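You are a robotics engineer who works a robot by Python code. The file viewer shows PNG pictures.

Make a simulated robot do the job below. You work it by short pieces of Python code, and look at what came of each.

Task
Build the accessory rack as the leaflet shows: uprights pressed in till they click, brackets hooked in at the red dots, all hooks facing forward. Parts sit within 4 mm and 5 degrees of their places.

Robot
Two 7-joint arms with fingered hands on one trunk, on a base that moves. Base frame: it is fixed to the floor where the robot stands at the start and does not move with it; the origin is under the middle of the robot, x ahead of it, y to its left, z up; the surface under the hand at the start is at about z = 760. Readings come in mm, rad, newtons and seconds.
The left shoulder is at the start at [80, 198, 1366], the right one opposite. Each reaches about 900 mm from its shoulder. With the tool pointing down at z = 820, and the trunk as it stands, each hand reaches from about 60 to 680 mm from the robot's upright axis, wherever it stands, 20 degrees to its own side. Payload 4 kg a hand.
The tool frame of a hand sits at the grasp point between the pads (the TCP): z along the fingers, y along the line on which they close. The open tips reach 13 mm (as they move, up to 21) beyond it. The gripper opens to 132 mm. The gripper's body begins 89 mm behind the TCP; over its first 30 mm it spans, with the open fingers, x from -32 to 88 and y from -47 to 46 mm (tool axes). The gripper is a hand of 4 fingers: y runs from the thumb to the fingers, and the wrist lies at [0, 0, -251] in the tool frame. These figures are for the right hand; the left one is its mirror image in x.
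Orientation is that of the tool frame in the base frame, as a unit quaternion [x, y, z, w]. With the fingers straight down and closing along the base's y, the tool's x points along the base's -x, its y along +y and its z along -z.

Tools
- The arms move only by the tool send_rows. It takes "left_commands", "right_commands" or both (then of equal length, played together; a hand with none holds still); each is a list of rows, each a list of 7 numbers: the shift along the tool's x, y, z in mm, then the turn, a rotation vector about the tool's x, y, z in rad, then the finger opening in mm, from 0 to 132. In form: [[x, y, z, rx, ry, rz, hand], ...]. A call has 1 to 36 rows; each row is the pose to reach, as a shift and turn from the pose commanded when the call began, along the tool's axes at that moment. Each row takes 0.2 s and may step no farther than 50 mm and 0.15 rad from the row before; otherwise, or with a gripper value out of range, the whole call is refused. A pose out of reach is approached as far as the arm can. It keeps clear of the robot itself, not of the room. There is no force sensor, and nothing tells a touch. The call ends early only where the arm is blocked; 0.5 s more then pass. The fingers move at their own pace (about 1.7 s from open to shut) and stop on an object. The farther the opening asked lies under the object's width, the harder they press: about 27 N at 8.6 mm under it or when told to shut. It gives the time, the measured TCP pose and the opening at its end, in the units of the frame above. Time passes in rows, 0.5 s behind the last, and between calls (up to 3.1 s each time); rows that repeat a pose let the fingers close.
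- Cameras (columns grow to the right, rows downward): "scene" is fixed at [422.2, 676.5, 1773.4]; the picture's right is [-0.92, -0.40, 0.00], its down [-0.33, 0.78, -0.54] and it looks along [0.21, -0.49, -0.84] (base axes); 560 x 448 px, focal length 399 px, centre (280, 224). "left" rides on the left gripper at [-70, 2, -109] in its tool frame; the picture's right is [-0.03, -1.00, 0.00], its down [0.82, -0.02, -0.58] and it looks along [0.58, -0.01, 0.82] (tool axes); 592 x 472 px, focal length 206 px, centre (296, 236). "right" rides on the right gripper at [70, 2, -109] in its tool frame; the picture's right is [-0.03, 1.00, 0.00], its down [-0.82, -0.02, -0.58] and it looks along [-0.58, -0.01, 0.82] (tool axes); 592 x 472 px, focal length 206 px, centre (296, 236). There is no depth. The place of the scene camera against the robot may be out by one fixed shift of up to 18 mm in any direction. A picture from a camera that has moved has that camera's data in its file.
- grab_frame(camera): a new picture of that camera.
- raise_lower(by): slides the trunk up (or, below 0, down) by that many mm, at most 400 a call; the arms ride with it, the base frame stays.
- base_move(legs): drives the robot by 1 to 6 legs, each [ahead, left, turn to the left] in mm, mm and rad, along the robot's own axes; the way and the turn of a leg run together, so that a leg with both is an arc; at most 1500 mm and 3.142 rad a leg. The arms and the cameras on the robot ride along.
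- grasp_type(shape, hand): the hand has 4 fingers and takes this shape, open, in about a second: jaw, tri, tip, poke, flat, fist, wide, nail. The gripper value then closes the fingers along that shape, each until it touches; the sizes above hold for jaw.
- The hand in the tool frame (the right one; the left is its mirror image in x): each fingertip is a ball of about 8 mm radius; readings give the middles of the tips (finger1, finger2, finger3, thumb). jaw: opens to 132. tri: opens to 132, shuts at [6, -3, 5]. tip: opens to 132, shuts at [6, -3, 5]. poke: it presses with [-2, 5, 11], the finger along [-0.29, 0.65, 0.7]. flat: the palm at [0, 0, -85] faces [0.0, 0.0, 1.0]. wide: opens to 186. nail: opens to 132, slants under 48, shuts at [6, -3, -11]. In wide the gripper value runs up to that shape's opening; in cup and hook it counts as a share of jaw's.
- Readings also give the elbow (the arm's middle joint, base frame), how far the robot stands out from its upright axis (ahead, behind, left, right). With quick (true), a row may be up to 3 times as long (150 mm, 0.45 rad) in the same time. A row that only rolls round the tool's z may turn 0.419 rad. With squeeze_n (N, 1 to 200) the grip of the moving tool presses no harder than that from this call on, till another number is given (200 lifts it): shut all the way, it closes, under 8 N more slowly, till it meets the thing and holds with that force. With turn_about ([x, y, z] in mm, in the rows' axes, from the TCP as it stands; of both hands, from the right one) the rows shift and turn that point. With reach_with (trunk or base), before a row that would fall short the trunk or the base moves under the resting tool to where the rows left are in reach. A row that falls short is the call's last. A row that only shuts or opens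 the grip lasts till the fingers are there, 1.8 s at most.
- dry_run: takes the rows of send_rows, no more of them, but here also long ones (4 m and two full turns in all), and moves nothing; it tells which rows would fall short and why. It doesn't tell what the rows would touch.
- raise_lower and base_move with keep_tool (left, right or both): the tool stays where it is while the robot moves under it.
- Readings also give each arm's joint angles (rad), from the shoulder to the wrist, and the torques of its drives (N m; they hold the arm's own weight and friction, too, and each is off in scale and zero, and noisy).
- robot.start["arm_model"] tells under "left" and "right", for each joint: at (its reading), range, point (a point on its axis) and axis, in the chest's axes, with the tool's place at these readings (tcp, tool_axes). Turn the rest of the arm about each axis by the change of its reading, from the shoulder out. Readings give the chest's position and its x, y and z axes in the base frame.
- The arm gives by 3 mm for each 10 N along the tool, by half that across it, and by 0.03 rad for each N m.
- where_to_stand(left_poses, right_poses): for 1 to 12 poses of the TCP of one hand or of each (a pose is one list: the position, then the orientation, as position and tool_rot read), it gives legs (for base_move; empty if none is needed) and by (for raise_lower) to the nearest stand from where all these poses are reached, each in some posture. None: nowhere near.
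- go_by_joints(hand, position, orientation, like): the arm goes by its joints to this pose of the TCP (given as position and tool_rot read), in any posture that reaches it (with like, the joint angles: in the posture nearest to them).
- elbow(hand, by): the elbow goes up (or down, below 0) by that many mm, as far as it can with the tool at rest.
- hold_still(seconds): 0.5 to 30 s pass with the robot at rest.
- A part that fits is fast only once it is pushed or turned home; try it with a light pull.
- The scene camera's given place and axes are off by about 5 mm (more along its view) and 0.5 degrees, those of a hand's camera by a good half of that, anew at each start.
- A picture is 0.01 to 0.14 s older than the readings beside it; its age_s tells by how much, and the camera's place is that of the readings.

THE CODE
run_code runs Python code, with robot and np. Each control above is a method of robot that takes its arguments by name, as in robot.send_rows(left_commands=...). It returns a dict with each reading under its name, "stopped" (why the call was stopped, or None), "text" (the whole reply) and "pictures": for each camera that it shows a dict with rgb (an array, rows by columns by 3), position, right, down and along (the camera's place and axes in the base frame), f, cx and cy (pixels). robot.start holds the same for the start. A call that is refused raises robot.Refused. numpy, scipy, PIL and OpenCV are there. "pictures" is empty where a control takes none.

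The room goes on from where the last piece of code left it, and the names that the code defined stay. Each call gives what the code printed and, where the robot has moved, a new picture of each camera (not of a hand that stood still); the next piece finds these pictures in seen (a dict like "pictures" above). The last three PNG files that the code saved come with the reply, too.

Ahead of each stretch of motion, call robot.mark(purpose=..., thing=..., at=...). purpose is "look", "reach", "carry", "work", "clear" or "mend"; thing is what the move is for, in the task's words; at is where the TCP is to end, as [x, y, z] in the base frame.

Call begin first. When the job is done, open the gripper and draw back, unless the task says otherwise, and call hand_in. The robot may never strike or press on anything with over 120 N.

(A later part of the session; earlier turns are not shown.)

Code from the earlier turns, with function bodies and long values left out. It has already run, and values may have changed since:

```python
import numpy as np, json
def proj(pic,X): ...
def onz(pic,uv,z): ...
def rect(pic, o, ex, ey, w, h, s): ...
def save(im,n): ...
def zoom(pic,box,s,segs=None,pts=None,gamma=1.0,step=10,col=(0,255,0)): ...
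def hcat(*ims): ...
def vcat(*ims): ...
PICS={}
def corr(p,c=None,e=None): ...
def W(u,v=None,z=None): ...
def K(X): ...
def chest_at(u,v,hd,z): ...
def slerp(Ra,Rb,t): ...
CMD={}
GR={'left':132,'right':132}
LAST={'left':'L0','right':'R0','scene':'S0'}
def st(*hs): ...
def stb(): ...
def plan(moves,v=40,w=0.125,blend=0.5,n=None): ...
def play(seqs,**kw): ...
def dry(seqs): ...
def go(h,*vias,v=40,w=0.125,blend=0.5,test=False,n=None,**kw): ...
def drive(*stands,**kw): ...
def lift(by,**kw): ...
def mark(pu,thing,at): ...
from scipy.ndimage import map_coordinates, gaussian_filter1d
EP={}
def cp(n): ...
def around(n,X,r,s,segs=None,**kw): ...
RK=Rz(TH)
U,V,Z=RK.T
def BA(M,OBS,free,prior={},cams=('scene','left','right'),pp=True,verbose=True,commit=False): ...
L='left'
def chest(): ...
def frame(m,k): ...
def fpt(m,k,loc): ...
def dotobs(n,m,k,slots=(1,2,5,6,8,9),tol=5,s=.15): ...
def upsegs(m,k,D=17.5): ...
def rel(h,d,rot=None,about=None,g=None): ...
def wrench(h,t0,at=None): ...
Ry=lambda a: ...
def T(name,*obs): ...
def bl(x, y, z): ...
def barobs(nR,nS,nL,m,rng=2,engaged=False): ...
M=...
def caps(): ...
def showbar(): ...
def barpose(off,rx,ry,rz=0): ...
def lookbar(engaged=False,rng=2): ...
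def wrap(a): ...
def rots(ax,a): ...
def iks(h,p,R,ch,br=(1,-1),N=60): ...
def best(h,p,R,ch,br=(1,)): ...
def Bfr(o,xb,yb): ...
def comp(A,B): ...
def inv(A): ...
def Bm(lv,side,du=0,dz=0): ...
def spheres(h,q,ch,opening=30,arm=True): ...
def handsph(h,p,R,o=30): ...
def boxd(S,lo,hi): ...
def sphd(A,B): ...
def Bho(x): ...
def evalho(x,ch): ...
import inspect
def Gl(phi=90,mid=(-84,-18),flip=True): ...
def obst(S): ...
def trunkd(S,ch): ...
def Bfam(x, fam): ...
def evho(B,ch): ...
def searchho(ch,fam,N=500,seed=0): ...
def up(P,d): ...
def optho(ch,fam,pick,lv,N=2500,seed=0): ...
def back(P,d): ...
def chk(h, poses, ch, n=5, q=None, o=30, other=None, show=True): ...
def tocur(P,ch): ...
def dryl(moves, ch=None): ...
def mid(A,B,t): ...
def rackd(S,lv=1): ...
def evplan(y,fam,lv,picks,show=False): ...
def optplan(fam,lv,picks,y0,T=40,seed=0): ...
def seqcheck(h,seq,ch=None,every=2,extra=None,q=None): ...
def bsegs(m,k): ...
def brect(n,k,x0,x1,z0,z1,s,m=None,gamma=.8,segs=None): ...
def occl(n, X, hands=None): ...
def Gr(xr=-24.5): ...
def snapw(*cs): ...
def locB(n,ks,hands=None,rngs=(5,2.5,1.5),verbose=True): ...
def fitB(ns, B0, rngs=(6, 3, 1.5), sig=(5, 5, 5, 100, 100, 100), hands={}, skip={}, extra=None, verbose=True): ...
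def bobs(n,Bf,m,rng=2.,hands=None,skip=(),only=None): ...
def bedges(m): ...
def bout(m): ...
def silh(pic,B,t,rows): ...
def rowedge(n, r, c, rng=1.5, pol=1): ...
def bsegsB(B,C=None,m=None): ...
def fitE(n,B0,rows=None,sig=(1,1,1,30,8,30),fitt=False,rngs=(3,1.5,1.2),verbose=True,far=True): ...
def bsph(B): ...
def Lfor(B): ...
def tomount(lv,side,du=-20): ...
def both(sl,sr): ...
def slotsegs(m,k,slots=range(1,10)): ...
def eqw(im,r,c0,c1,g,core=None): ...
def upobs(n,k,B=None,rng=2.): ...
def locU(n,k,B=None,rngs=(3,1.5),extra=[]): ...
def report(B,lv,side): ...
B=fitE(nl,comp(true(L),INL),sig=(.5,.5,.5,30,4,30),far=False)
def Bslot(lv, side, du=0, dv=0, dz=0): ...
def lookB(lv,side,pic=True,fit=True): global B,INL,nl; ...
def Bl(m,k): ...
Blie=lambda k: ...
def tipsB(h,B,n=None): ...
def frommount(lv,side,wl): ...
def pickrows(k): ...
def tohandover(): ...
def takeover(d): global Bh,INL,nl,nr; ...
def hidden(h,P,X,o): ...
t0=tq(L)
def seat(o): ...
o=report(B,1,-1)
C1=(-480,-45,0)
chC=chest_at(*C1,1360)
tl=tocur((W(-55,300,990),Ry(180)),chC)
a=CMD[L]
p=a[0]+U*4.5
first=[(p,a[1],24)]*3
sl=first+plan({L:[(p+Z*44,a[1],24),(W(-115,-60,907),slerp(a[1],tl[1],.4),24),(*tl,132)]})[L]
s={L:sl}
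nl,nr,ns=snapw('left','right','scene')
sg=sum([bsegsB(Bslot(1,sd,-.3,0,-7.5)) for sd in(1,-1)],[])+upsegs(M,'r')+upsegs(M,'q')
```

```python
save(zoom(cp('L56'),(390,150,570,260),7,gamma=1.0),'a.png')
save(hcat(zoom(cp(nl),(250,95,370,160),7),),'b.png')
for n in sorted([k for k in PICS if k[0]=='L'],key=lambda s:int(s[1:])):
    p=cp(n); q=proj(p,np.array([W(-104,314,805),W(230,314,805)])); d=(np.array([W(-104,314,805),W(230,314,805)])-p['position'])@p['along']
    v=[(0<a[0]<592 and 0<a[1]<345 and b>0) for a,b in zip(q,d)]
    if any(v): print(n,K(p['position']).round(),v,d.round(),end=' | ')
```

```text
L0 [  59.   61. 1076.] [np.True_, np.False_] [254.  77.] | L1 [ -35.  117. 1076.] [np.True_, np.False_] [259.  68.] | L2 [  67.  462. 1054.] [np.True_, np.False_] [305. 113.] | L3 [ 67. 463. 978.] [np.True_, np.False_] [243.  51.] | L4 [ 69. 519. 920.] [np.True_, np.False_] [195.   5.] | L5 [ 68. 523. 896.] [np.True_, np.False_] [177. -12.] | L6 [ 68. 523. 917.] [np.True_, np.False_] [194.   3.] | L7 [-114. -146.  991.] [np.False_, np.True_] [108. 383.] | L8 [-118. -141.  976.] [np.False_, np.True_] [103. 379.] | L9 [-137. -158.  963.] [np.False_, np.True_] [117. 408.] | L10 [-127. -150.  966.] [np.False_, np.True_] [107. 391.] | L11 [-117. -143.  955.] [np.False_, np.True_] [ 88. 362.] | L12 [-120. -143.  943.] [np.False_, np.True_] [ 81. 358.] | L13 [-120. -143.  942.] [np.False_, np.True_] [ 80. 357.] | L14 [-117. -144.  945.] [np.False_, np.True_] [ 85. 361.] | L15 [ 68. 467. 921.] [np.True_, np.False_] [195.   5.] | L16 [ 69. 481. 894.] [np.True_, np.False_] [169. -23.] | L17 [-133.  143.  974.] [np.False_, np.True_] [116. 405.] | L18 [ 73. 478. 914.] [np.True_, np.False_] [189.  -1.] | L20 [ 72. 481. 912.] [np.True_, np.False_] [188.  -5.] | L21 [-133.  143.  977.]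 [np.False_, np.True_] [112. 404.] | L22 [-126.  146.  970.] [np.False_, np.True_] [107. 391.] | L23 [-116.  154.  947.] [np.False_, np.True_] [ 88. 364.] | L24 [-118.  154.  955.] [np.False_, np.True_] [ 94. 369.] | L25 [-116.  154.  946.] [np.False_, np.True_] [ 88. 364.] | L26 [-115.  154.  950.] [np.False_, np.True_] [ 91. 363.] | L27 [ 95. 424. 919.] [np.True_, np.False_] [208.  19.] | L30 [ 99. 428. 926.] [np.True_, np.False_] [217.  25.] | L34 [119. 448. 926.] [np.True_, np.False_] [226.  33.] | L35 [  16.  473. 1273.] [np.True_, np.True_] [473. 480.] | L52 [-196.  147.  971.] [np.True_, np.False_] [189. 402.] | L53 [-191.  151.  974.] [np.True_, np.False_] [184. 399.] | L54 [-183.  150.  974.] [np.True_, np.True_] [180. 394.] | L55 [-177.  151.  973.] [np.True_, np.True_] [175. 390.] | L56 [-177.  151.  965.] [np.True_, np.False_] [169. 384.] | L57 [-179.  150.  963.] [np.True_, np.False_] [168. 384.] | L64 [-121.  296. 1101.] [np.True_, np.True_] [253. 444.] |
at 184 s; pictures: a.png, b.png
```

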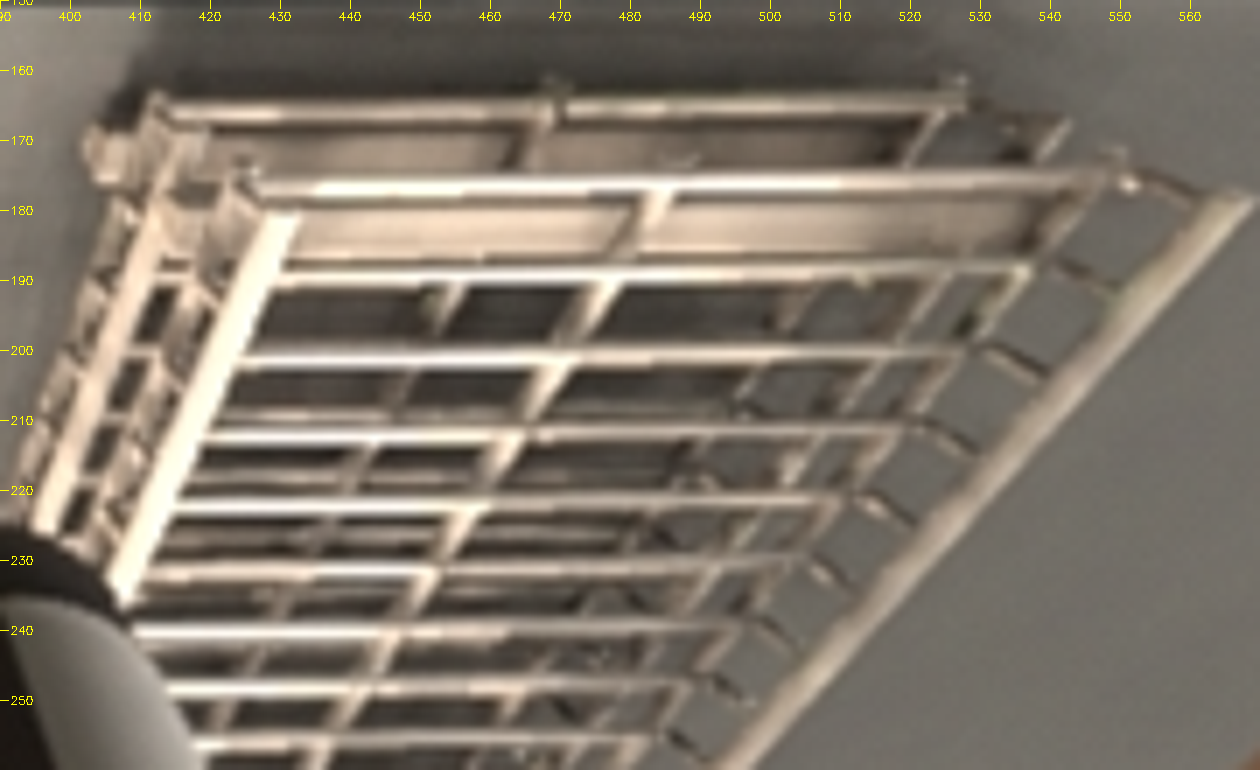

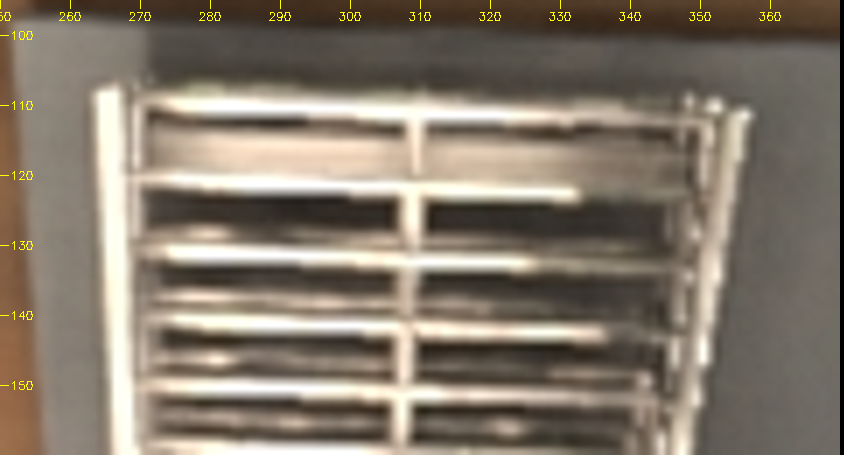

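```python
T('lip right near',('L56',(430.5,181)),(nl,(265.5,107.8)))
T('lip left near',('L56',(566,178.5)),(nl,(356,111)))
T('wire1 centre',('L56',(485,176.3)),(nl,(309.5,111)))
T('wire2 centre',('L56',(476,189.3)),(nl,(309,122)))
T('wire3 centre',('L56',(469.5,201)),(nl,(308.7,132.4)))
for uv in((274.3,293),(325.3,293.5)): print(K(onz(cp(nl),uv,811)))
save(hcat(around('L55',W(230,314,805),(40,25),8),around(nl,W(225,314,805),(40,25),8)),'a.png')
save(hcat(around('L35',W(63,314,805),(110,50),5)),'b.png')
save(hcat(around('L22',W(200,314,805),(60,45),6),around('L27',W(-70,350,800),(60,45),4)),'c.png')
```

```text
lip right near [-104.1  260.1  810.2] [array([ 0.8, -1. ]), array([-0.3,  0.8])]
lip left near [-103.7  369.7  809.8] [array([ 1.1, -0.8]), array([-0.3,  0.7])]
wire1 centre [-101.5  314.   798.1] [array([ 0.8, -0.8]), array([-0.3,  0.6])]
wire2 centre [-89.  314.1 797. ] [array([ 1., -1.]), array([-0.4,  0.8])]
wire3 centre [-76.9 314.4 797.1] [array([ 0.8, -0.8]), array([-0.3,  0.7])]
[230.56 259.77 811.  ]
[229.53 368.58 811.  ]
at 184 s; pictures: a.png, b.png, c.png
```

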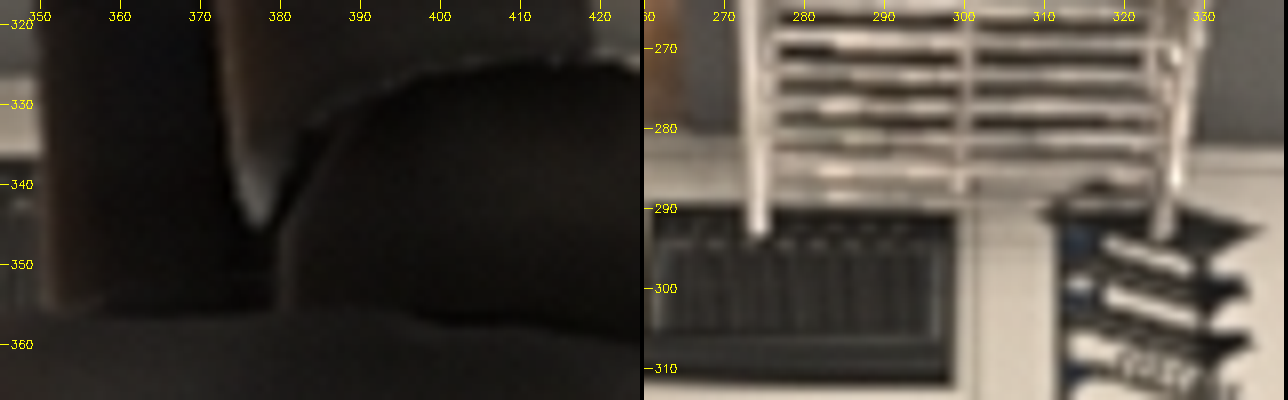

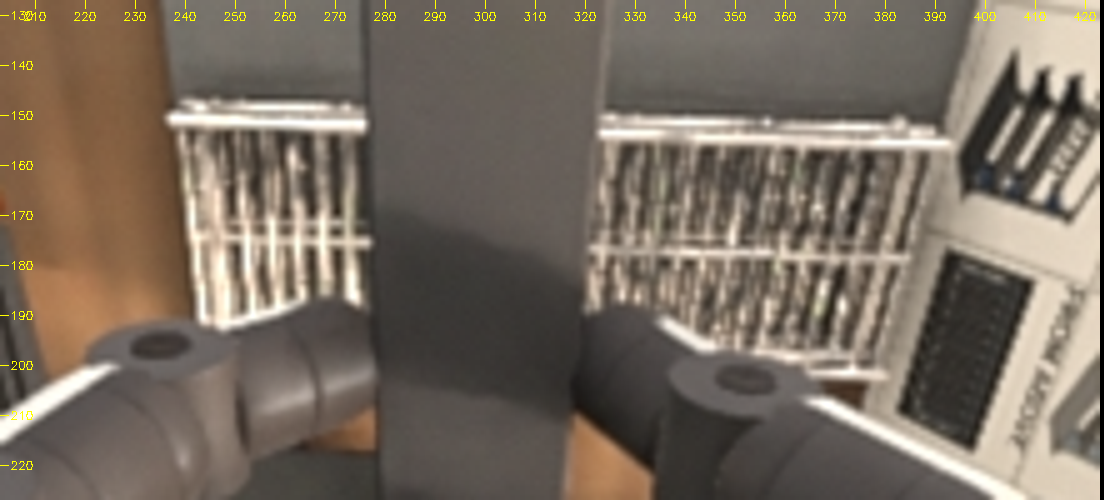

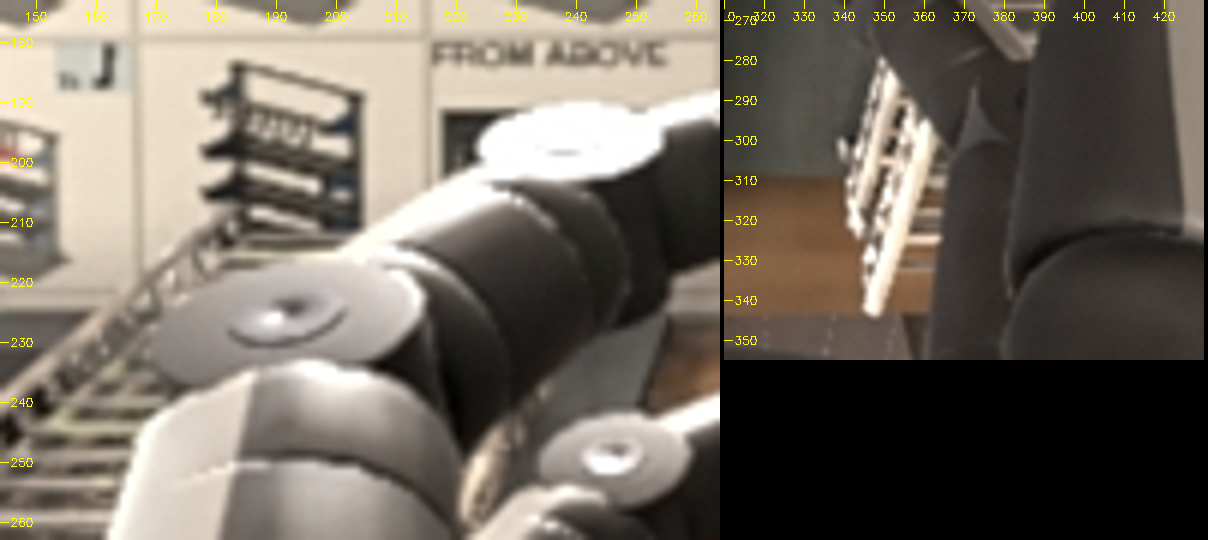

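```python
M.update(sx=63.,sy=314.5,sz=797.5,srx=0.,sry=0.,srz=-.1,sL=334.,sW=109.6,sH=12.6,sP=12.2,sC=2.5)
def ridge(n,A,B,rng=1.5,t0=0.,t1=1.,sg=.8,minpts=4):
    p=cp(n); im=p['rgb'].astype(float).mean(2); a,b=proj(p,A),proj(p,B); L_=np.linalg.norm(b-a); d=(b-a)/L_; nr=np.array([-d[1],d[0]])
    ts=np.arange(t0*L_,t1*L_+1e-6,1.); ss=np.arange(-rng-3*sg-1,rng+3*sg+1.01,.125)
    if len(ts)<minpts: return None
    G=(a+ts[:,None]*d)[:,None,:]+ss[None,:,None]*nr
    g=-gaussian_filter1d(gaussian_filter1d(map_coordinates(im,[G[...,1]-.5,G[...,0]-.5],order=3,mode='nearest'),8*sg,axis=1,order=2),1.5,axis=0)
    g=np.where(np.abs(ss)<=rng,g,-1e9); off=ss[g.argmax(1)]; good=(np.abs(off)<rng-.1)&(g.max(1)>0)
    if good.sum()<max(minpts,.5*len(ts)): return None
    t,o=ts[good],off[good]; co=[0,np.median(o)]
    for _ in range(8):
        w=1/(1+((o-np.polyval(co,t))/.3)**2); co=np.polyfit(t,o,1,w=np.sqrt(w)) if len(t)>10 else [0,(o*w).sum()/w.sum()]
    tt=np.percentile(t,[15,85]); return a+tt[:,None]*d+np.polyval(co,tt)[:,None]*nr
def sparts(m):
    P={}
    for sd in(1,-1):
        for j in range(6): P['lip',sd,j]=([(j/6-.5)*m['sL']*.99,sd*m['sW']/2,m['sH']],[((j+1)/6-.5)*m['sL']*.99,sd*m['sW']/2,m['sH']],4.)
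    for j in range(6): P['mid',0,j]=([(j/6-.5)*m['sL']*.99,0,-m['sC']],[((j+1)/6-.5)*m['sL']*.99,0,-m['sC']],3.)
    for i in range(28):
        for sd in(1,-1): P['w',sd,i]=([(i-13.5)*m['sP'],sd*6,0],[(i-13.5)*m['sP'],sd*38,0],2.2)
    return P
def ssegs(m,k='s'):
    s=[(fpt(m,k,[-m['sL']/2,y,z]),fpt(m,k,[m['sL']/2,y,z])) for y,z in((m['sW']/2,m['sH']),(-m['sW']/2,m['sH']),(0,-m['sC']))]
    return s+[(fpt(m,k,[(i-13.5)*m['sP'],-52,0]),fpt(m,k,[(i-13.5)*m['sP'],52,0])) for i in range(28)]
def sobs(n,m,k='s',rng=2.,hands=None,kinds=('lip','mid','w')):
    ob=[]; c=cp(n); H=345 if n[0]!='S' else 440
    for key,(a,b,dia) in sparts(m).items():
        if key[0] not in kinds: continue
        X=np.array([fpt(m,k,np.array(a)*(1-t)+np.array(b)*t) for t in(0,.5,1)]); q=proj(c,X); dp=(X-c['position'])@c['along']
        if dp.min()<30 or q[:,0].min()<5 or q[:,0].max()>587 or q[:,1].min()<5 or q[:,1].max()>H or any(occl(n,x,hands) for x in X): continue
        if key[0]=='w':
            sp=np.linalg.norm(proj(c,X[1]+frame(m,k)[1][:,0]*12)-q[1])
            if sp<5: continue
        w=dia*c['f']/dp[1]; e=ridge(n,X[0],X[2],min(rng,.4*sp) if key[0]=='w' else rng,sg=max(.7,w/3))
        def f(m,key=key):
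            a,b,_=sparts1(m,key); return fpt(m,k,a),fpt(m,k,b)
        if e is not None: ob.append((n,f,e,np.hypot(.35,.1*w)))
    return ob
def sparts1(m,key):
    t,sd,j=key
    if t=='w': return [(j-13.5)*m['sP'],sd*6,0],[(j-13.5)*m['sP'],sd*38,0],2.2
    y,z=(sd*m['sW']/2,m['sH']) if t=='lip' else (0,-m['sC'])
    return [(j/6-.5)*m['sL']*.99,y,z],[((j+1)/6-.5)*m['sL']*.99,y,z],4.
for n,w in(('L1',132),('L2',132),('L30',26),('L35',26)): PICS[n].setdefault('w',w)
end=lambda e,sd:(lambda m:fpt(m,'s',[e*m['sL']/2,sd*m['sW']/2,m['sH']]))
ENDS=[('L56',end(-1,-1),np.array((430.5,181)),.7),('L56',end(-1,1),np.array((566,178.5)),.7),(nl,end(-1,-1),np.array((265.5,108)),.5),(nl,end(-1,1),np.array((356,111.2)),.5),(nl,end(1,-1),np.array((274.3,292.7)),.5),(nl,end(1,1),np.array((325.3,293.2)),.5),('L35',end(-1,1),np.array((237,150.7)),.5),('L35',end(1,1),np.array((392.5,155.7)),.5)]
PP=['L1','L2','L30','L52','L56',nl]
for rg in(2.5,1.5):
    OB=ENDS+sum([sobs(n,M,rng=rg) for n in PP],[])+upobs('L52','q',None)[:0]+dotobs('L52',M,'q')+dotobs('L56',M,'q')
    m,rs=BA(M,OB,['sx','sy','sz','srx','sry','srz','sL','sW','sH','sP','sC'],{'srx':(0,.3),'sry':(0,.1)},cams=(),pp=PP+['L35'],commit=True); M.update(m)
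print(len(OB),RK.T@EP[nl][:3],RK.T@EP[nl][3:])
save(zoom(cp(nl),(250,100,370,300),5,ssegs(M)),'a.png'); save(zoom(cp('L56'),(390,150,570,260),6,ssegs(M)),'b.png')
```

```text
sx=63.84(0.69) sy=313.16(0.61) sz=797.52(0.66) srx=-0.35(0.16) sry=-0.01(0.08) srz=-0.24(0.11) sL=333.04(1.09) sW=109.85(0.37) sH=13.14(0.55) sP=12.14(0.03) sC=-0.14(0.68)
rms {'L1': 2.76, 'L2': 3.34, 'L30': 2.77, 'L35': 0.26, 'L52': 1.33, 'L56': 1.56, 'L64': 0.81}
sx=63.97(0.69) sy=312.95(0.58) sz=797.13(0.66) srx=-0.64(0.16) sry=0.01(0.08) srz=-0.23(0.11) sL=333.38(1.11) sW=110.28(0.36) sH=13.38(0.58) sP=12.15(0.03) sC=-0.75(0.62)
rms {'L1': 1.62, 'L2': 1.76, 'L30': 1.48, 'L35': 0.24, 'L52': 1.32, 'L56': 1.56, 'L64': 0.79}
153 [ 0.45 -0.38  3.47] [-3.47 -4.85 -0.81]
at 184 s; pictures: a.png, b.png
```

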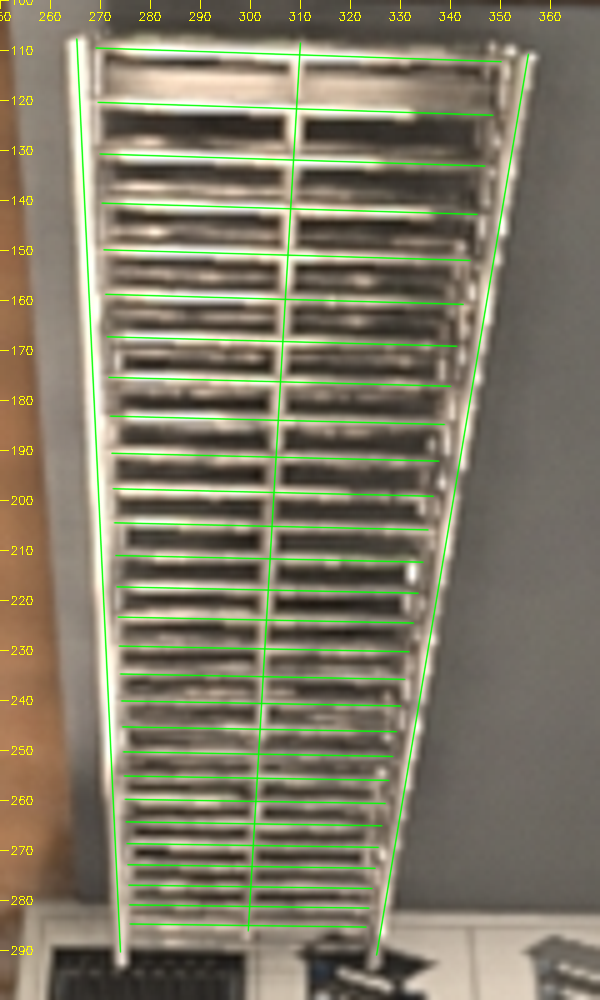

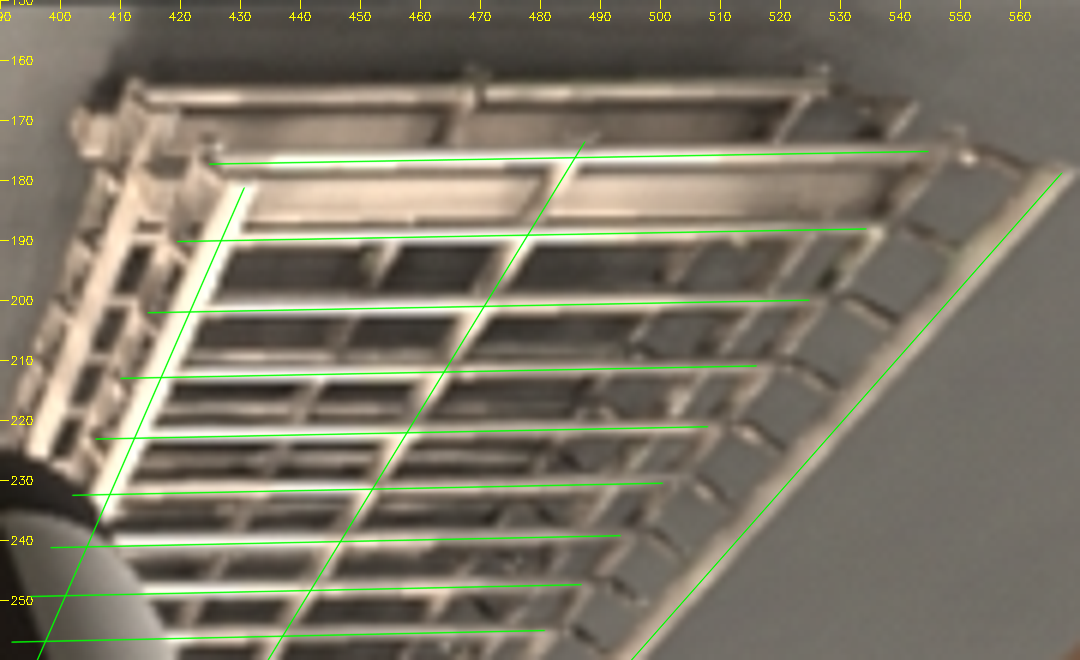

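```python
from scipy.signal import find_peaks
for n in PP+['L35']: print(n,(RK.T@EP[n][:3]).round(1),(RK.T@EP[n][3:]).round(1))
def wires(pic,z,v0,v1,u0=-115,u1=245):
    im=rect(pic,W(u0,v0,z),U,V,u1-u0,v1-v0,5).astype(float).mean(2).mean(0); pk,_=find_peaks(gaussian_filter1d(im,4),prominence=4); return (u0+(pk+.5)/5).round(1)
raw=lambda n:corr(PICS[n])
for n,v0,v1 in((nl,275,305),(nl,322,350),('L2',325,355),('L1',275,305),('L35',325,355),('L56',280,305)): print(n,wires(raw(n),797.3,v0,v1))
save(vcat(rect(raw(nl),W(-115,250,797.3),U,V,365,130,3.2),rect(raw('L35'),W(-115,250,810.5),U,V,365,130,3.2)),'a.png')
```

```text
L1 [ 1.5  1.1 -4.3] [ 4.5 -1.5 -4. ]
L2 [ 0.1 -0.1  0.3] [ 1.3 -0.2 -1.8]
L30 [ 0.7 -1.5 -1.7] [-0.1 -1.4  1.5]
L52 [ 0.  -1.9 -0.1] [-0.1 -2.3  1.4]
L56 [-0.1 -2.  -0.9] [-1.1  1.5  1.5]
L64 [ 0.4 -0.4  3.5] [-3.5 -4.8 -0.8]
L35 [ 0.2 -0.2 -0.3] [-0.4 -1.  -0.1]
L64 [-111.3 -102.3  -95.9  -90.5  -78.3  -70.3  -66.3  -59.5  -54.3  -48.1  -42.3  -36.9  -30.5  -25.9  -18.5   -6.5    5.7   17.7   29.1   41.3   52.9   64.1   76.7   88.1  100.9  112.7  124.7  137.1
  148.5  160.7  172.5  184.9  196.7  208.7  221.1  231.9]
L64 [-111.3 -102.3  -95.9  -90.3  -78.1  -66.1  -59.1  -54.1  -48.1  -42.3  -36.9  -30.5  -25.9  -18.5   -6.3    5.5   17.7   29.3   41.3   53.3   65.1   77.3   88.7  101.3  113.1  125.1  136.9  149.3
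  161.3  172.9  184.3  195.9  208.1  220.9  233.3]
L2 [-76.1 -65.1 -56.9 -45.7 -33.7 -24.7 -21.1 -13.9  -8.9  -2.7   2.7   8.3  15.1  19.5  27.1  30.7  39.3  51.5  57.7  63.1  69.1  75.3  87.3  99.5 107.9 111.5 118.9 123.5 129.9 133.7]
L1 [-103.9  -92.3  -86.9  -79.7  -76.1  -67.7  -55.5  -49.3  -43.7  -38.1  -31.9  -19.9   -7.9    4.1   12.3   16.1   23.3   28.1]
L35 [-102.3  -91.9  -78.5  -62.9  -54.5  -41.9  -29.7   87.3   99.9  111.9  124.1  136.1  148.1  160.3  172.7  184.3  196.5  208.3  221.9  232.3]
L56 [-108.5  -98.9  -94.1  -86.9  -74.7  -62.3  -55.5  -50.3  -44.9  -38.3  -25.9  -13.7   -1.1    9.9  224.7]
at 184 s; pictures: a.png
```

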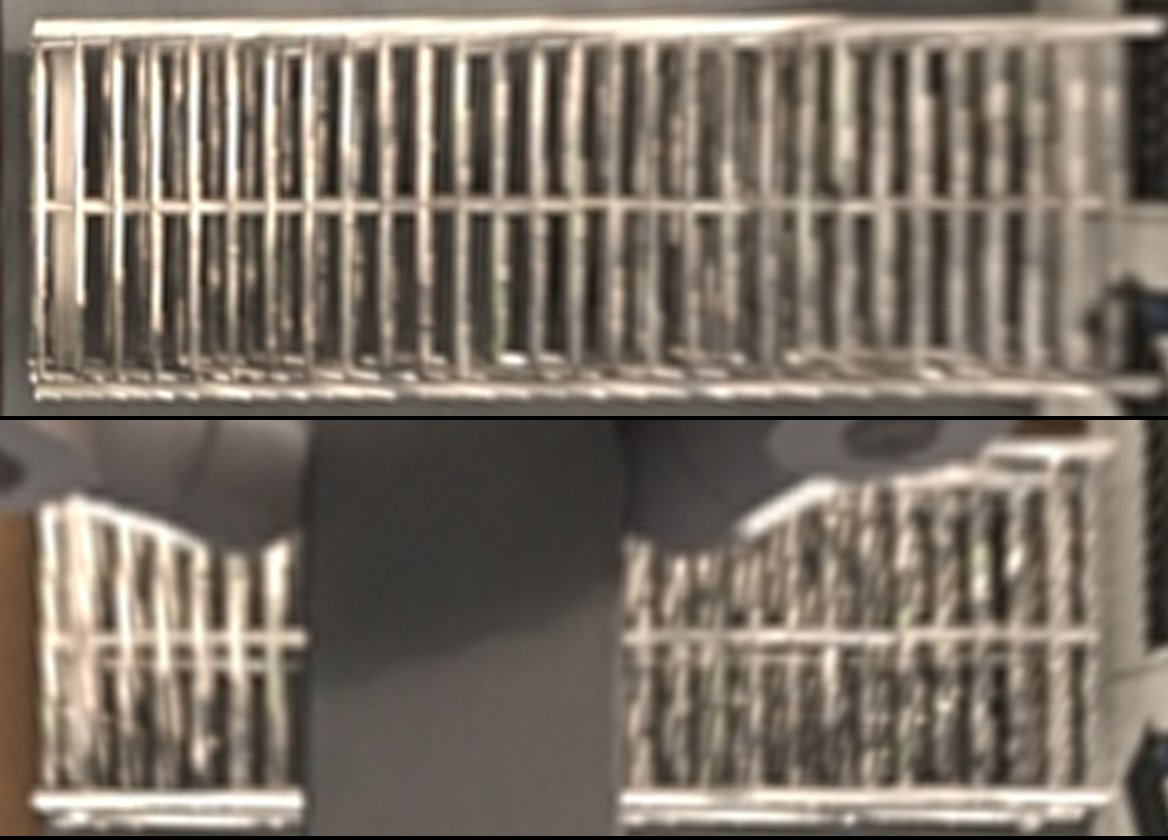

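```python
for f in(sparts,ssegs,sparts1): exec(inspect.getsource(f).replace('13.5','14').replace('range(28)','range(29)'))
M.update(sx=65.,sP=11.96,sL=337.,sC=2.,sH=13.,sz=797.3,srx=0)
for n in PP+['L35']: EP[n]=np.zeros(6)
for rg in(2.5,1.5):
    OB=ENDS+sum([sobs(n,M,rng=rg) for n in PP],[])+dotobs('L52',M,'q')+dotobs('L56',M,'q')
    m,rs=BA(M,OB,['sx','sy','sz','srx','sry','srz','sL','sW','sH','sP','sC'],{'srx':(0,.3),'sry':(0,.1)},cams=(),pp=PP+['L35'],commit=True); M.update(m)
for n in PP+['L35']: print(n,(RK.T@EP[n][:3]).round(1),(RK.T@EP[n][3:]).round(1))
print([r.round(1) for r in rs[:8]])
save(hcat(zoom(cp(nl),(250,100,370,300),5,ssegs(M)),around(LAST['scene'],W(200,314,805),35,10,ssegs(M))),'a.png')
```

```text
sx=65.12(0.68) sy=312.15(0.61) sz=798.12(0.68) srx=-0.51(0.16) sry=-0.03(0.08) srz=-0.19(0.10) sL=334.13(1.14) sW=108.99(0.35) sH=13.06(0.57) sP=11.93(0.03) sC=-0.02(0.75)
rms {'L1': 0.79, 'L2': 1.48, 'L30': 1.61, 'L35': 0.16, 'L52': 1.5, 'L56': 2.73, 'L64': 0.87}
sx=65.23(0.68) sy=312.16(0.59) sz=798.02(0.67) srx=-0.38(0.15) sry=0.04(0.08) srz=-0.20(0.10) sL=333.61(1.15) sW=108.58(0.33) sH=13.54(0.55) sP=11.94(0.03) sC=-0.41(0.59)
rms {'L1': 0.78, 'L2': 0.73, 'L30': 1.48, 'L35': 0.19, 'L52': 1.48, 'L56': 2.01, 'L64': 0.87}
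L1 [ 1.   0.1 -1.3] [ 1.1  0.1 -1.4]
L2 [ 2.3 -0.2 -2. ] [-1.4  2.9  1.6]
L30 [-0.7  0.3  2.1] [ 3.2 -4.8 -1.1]
L52 [-0.9 -2.3  0.8] [-2.7 -0.9  5.2]
L56 [ 1.3 -1.3 -1.9] [ 2.8  1.  -5.8]
L64 [-0.7 -0.8 -0.1] [-4.  -3.  -0.5]
L35 [ 0.5 -0.7  0.1] [-3.  -2.6  0.4]
[array([ 0.9, -0.3]), array([ 2.4, -1.6]), array([-0.1,  5.5]), array([-1.6,  5.2]), array([-0.2,  1. ]), array([-0.8,  1.6]), array([0.3, 0.2]), array([0.1, 0.2])]
at 184 s; pictures: a.png
```

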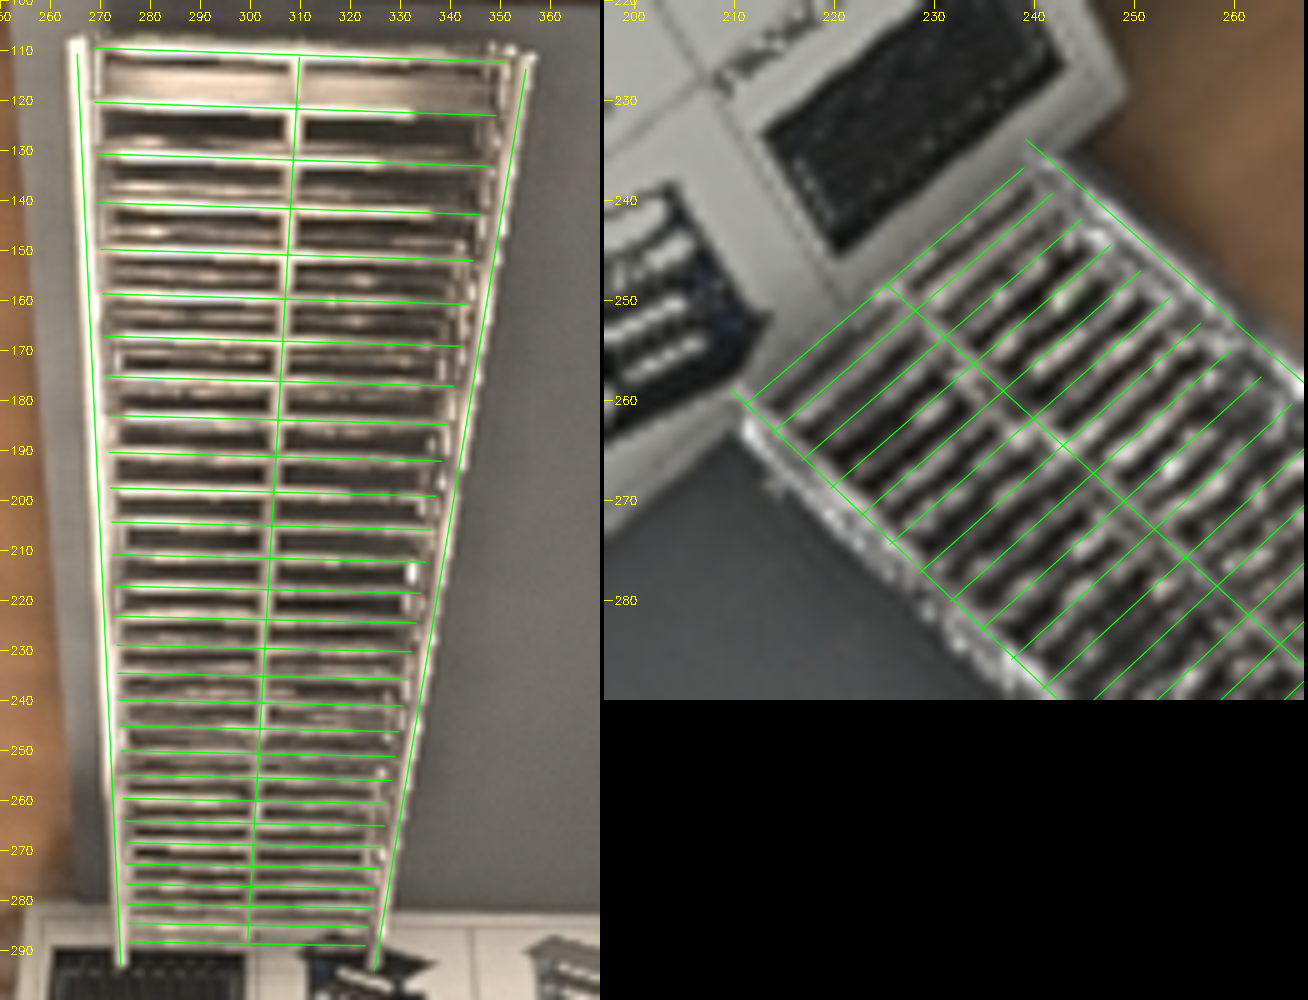

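```python
def sparts1(m,key):
    t,sd,j=key
    if t=='w': x=-m['sL']/2+m['sO']+j*m['sP']; return [x,sd*6,0],[x,sd*38,0],2.2
    y,z=(sd*m['sW']/2,m['sH']) if t=='lip' else (0,-m['sC'])
    return [(j/6-.5)*m['sL']*.99,y,z],[((j+1)/6-.5)*m['sL']*.99,y,z],4. if t=='lip' else 3.
def sparts(m): return {k:sparts1(m,k) for k in [('lip',sd,j) for sd in(1,-1) for j in range(6)]+[('mid',0,j) for j in range(6)]+[('w',sd,i) for sd in(1,-1) for i in range(28)]}
def ssegs(m,k='s'):
    s=[(fpt(m,k,[-m['sL']/2,y,z]),fpt(m,k,[m['sL']/2,y,z])) for y,z in((m['sW']/2,m['sH']),(-m['sW']/2,m['sH']),(0,-m['sC']))]
    return s+[(fpt(m,k,[x,-52,0]),fpt(m,k,[x,52,0])) for x in -m['sL']/2+m['sO']+np.arange(28)*m['sP']]
M.update(sx=63.3,sL=335.,sO=2.,sP=12.,sz=797.6,sy=313.,srx=0,sry=0,sC=1.5,sW=109.5)
nl0=nl; mark('reach','shelf',W(63.3,313,808))
go(L,(W(30,310,900),Ry(180)),(W(63.3,313,846),Ry(179.8))); st(L)
nl,ns=snapw('left','scene')
save(zoom(cp(nl),(170,0,430,350),3,ssegs(M)),'a.png'); save(zoom(cp(nl),(240,270,350,345),9),'b.png')
```

```text
left at [ 64.73 311.85 846.  ] -cmd [ 1.43 -1.15  0.  ] rot-cmd [ 0.02 -0.11  0.09] w 131.5 q [0.33 0.19 0.66 0.82 2.46 2.05 0.55]
at 186 s; pictures: scene, left, a.png, b.png
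```

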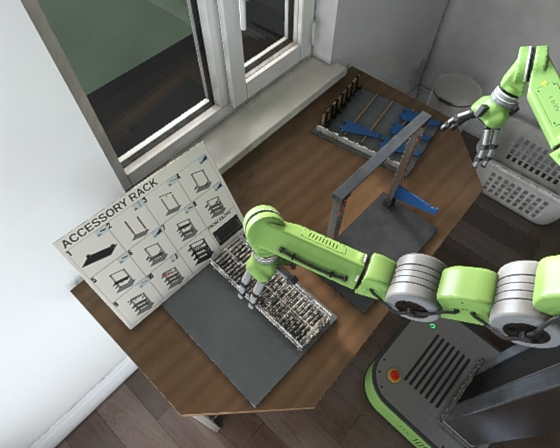

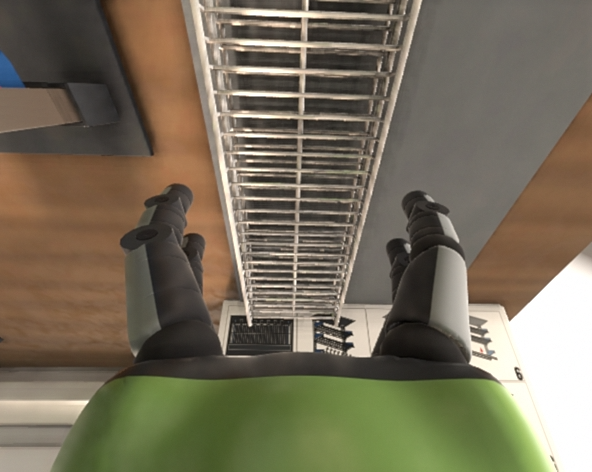

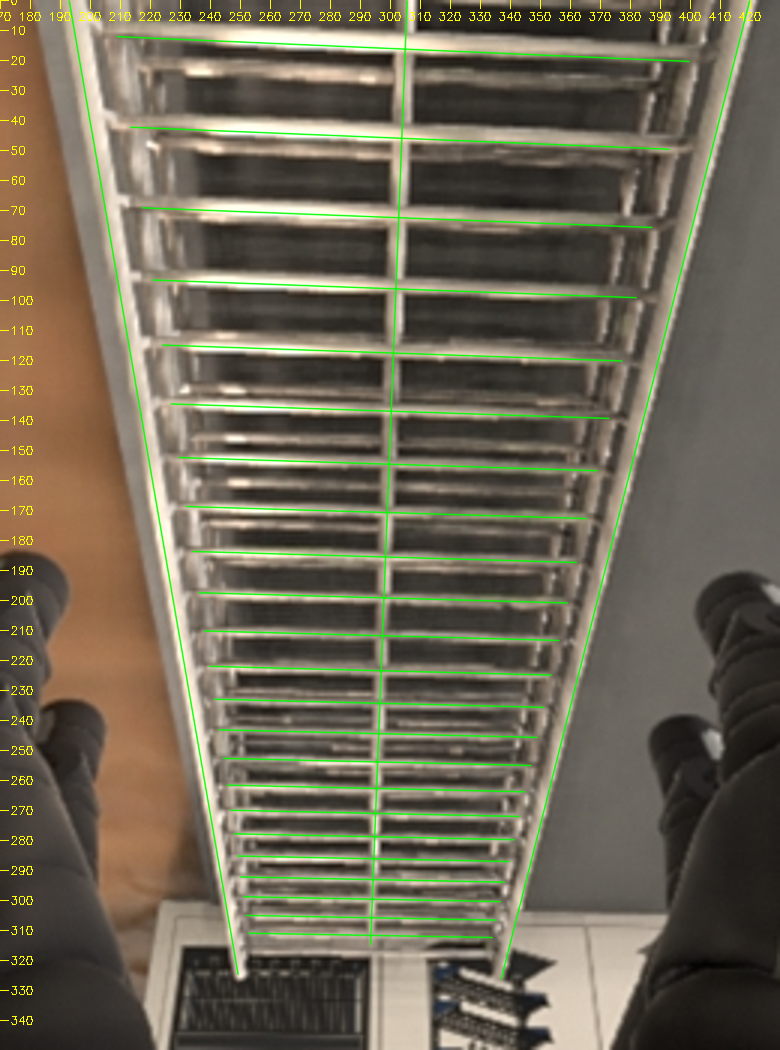

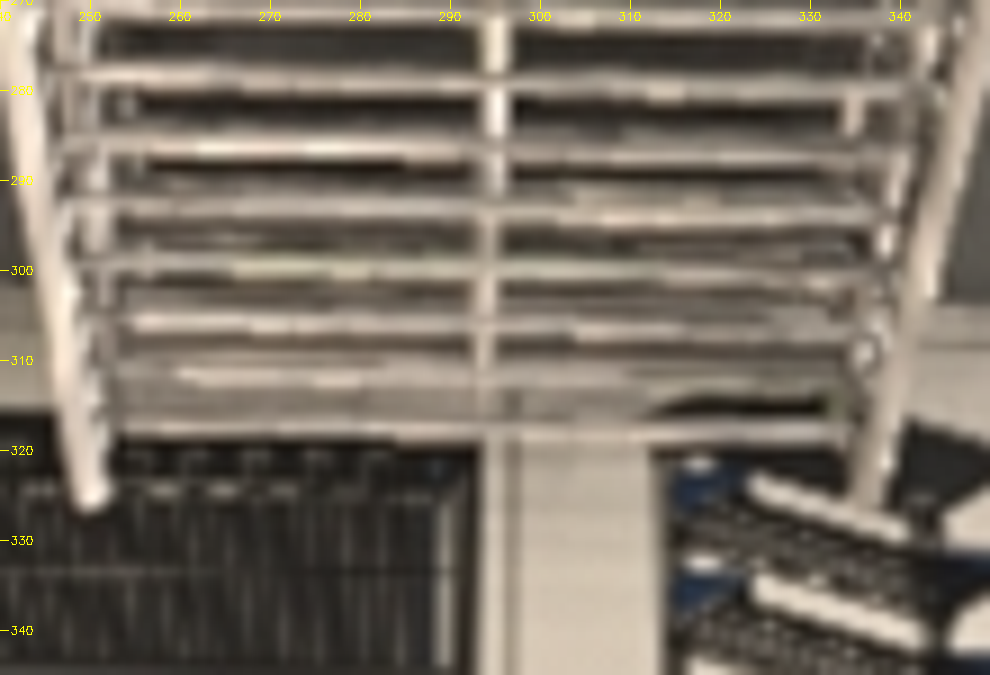

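```python
def sparts1(m,key):
    t,sd,j=key
    if t=='w': x=(j-14)*m['sP']; return [x,sd*6,0],[x,sd*38,0],2.2
    y,z=(sd*m['sW']/2,m['sH']) if t=='lip' else (0,-m['sC'])
    return [(j/6-.5)*330,y,z],[((j+1)/6-.5)*330,y,z],4. if t=='lip' else 3.
def sparts(m): return {k:sparts1(m,k) for k in [('lip',sd,j) for sd in(1,-1) for j in range(6)]+[('mid',0,j) for j in range(6)]+[('w',sd,i) for sd in(1,-1) for i in range(29)]}
def ssegs(m,k='s'):
    s=[(fpt(m,k,[-m['sL']/2,y,z]),fpt(m,k,[m['sL']/2,y,z])) for y,z in((m['sW']/2,m['sH']),(-m['sW']/2,m['sH']),(0,-m['sC']))]
    return s+[(fpt(m,k,[x,-52,0]),fpt(m,k,[x,52,0])) for x in (np.arange(29)-14)*m['sP']]
M.update(sx=65.7,sL=338.,sP=12.,sH=12.,sd_=0.)
end=lambda e,sd:(lambda m:fpt(m,'s',[e*m['sL']/2+m['sd_'],sd*m['sW']/2,m['sH']]))
ENDS=[('L56',end(-1,-1),np.array((430.5,181)),.7),('L56',end(-1,1),np.array((566,178.5)),.7),(nl0,end(-1,-1),np.array((265.5,108)),.5),(nl0,end(-1,1),np.array((356,111.2)),.5),(nl0,end(1,-1),np.array((274.3,292.3)),.5),(nl0,end(1,1),np.array((325.3,292.8)),.5),('L35',end(-1,1),np.array((237,150.7)),.5),('L35',end(1,1),np.array((392.5,155.7)),.5),(nl,end(1,-1),np.array((250.2,325.3)),.5),(nl,end(1,1),np.array((336,325.3)),.5)]
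PP=['L1','L2','L30','L52','L56',nl0,nl]
for n in PP+['L35']: EP[n]=np.zeros(6)
for rg in(3,1.5):
    OB=ENDS+sum([sobs(n,M,rng=rg) for n in PP],[])+dotobs('L52',M,'q')+dotobs('L56',M,'q')
    m,rs=BA(M,OB,['sx','sy','sz','srx','sry','srz','sL','sW','sH','sP','sC','sd_'],{'srx':(0,.3),'sry':(0,.1)},cams=(),pp=PP+['L35'],commit=True,verbose=rg<2); M.update(m)
for n in PP+['L35']: print(n,(RK.T@EP[n][:3]).round(1),(RK.T@EP[n][3:]).round(1))
print([r.round(1) for r in rs[:10]])
ris=[(fpt(M,'s',[x,sd*M['sW']/2,0]),fpt(M,'s',[x,sd*M['sW']/2,M['sH']])) for x in (np.arange(29)-14)*M['sP'] for sd in(1,-1)]
save(hcat(zoom(cp(nl),(360,0,430,130),7),zoom(cp(nl),(360,0,430,130),7,ssegs(M)+ris)),'a.png'); save(zoom(cp('L56'),(390,150,570,260),6,ssegs(M)+ris),'b.png')
```

```text
sx=64.98(0.67) sy=312.82(0.61) sz=800.49(0.63) srx=-0.16(0.13) sry=-0.03(0.08) srz=-0.23(0.09) sL=333.87(1.07) sW=108.78(0.35) sH=10.25(0.63) sP=11.85(0.03) sC=2.91(0.70) sd_=-0.79(0.65)
rms {'L1': 0.76, 'L2': 0.68, 'L30': 1.61, 'L35': 0.12, 'L52': 1.24, 'L56': 1.59, 'L64': 0.5, 'L65': 0.78}
L1 [ 1.  -0.1 -1.1] [ 1.1 -1.  -2.5]
L2 [ 2.2  0.5 -1.2] [1.7 3.3 1.4]
L30 [-1.4  0.   1.2] [-1.3  2.8  1.4]
L52 [ 0.6 -1.7 -0.7] [ 0.9 -3.  -0.5]
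L56 [ 0.1 -1.4 -0.7] [-1.3  2.7 -1.4]
L64 [ 0.3 -0.6 -0.1] [-2.5 -3.7 -1.1]
L65 [-0.  -0.2 -0.1] [-0.7 -1.4  0.1]
L35 [ 0.3 -0.4  0. ] [-1.9 -1.4 -0.2]
[array([ 0.6, -0.5]), array([ 1. , -0.2]), array([-0.2,  0.8]), array([-1. ,  0.5]), array([-0.2, -0.2]), array([-0.5,  0.6]), array([0.2, 0. ]), array([0. , 0.2]), array([-0.7, -1.3]), array([1.5, 1.4])]
at 186 s; pictures: a.png, b.png
```

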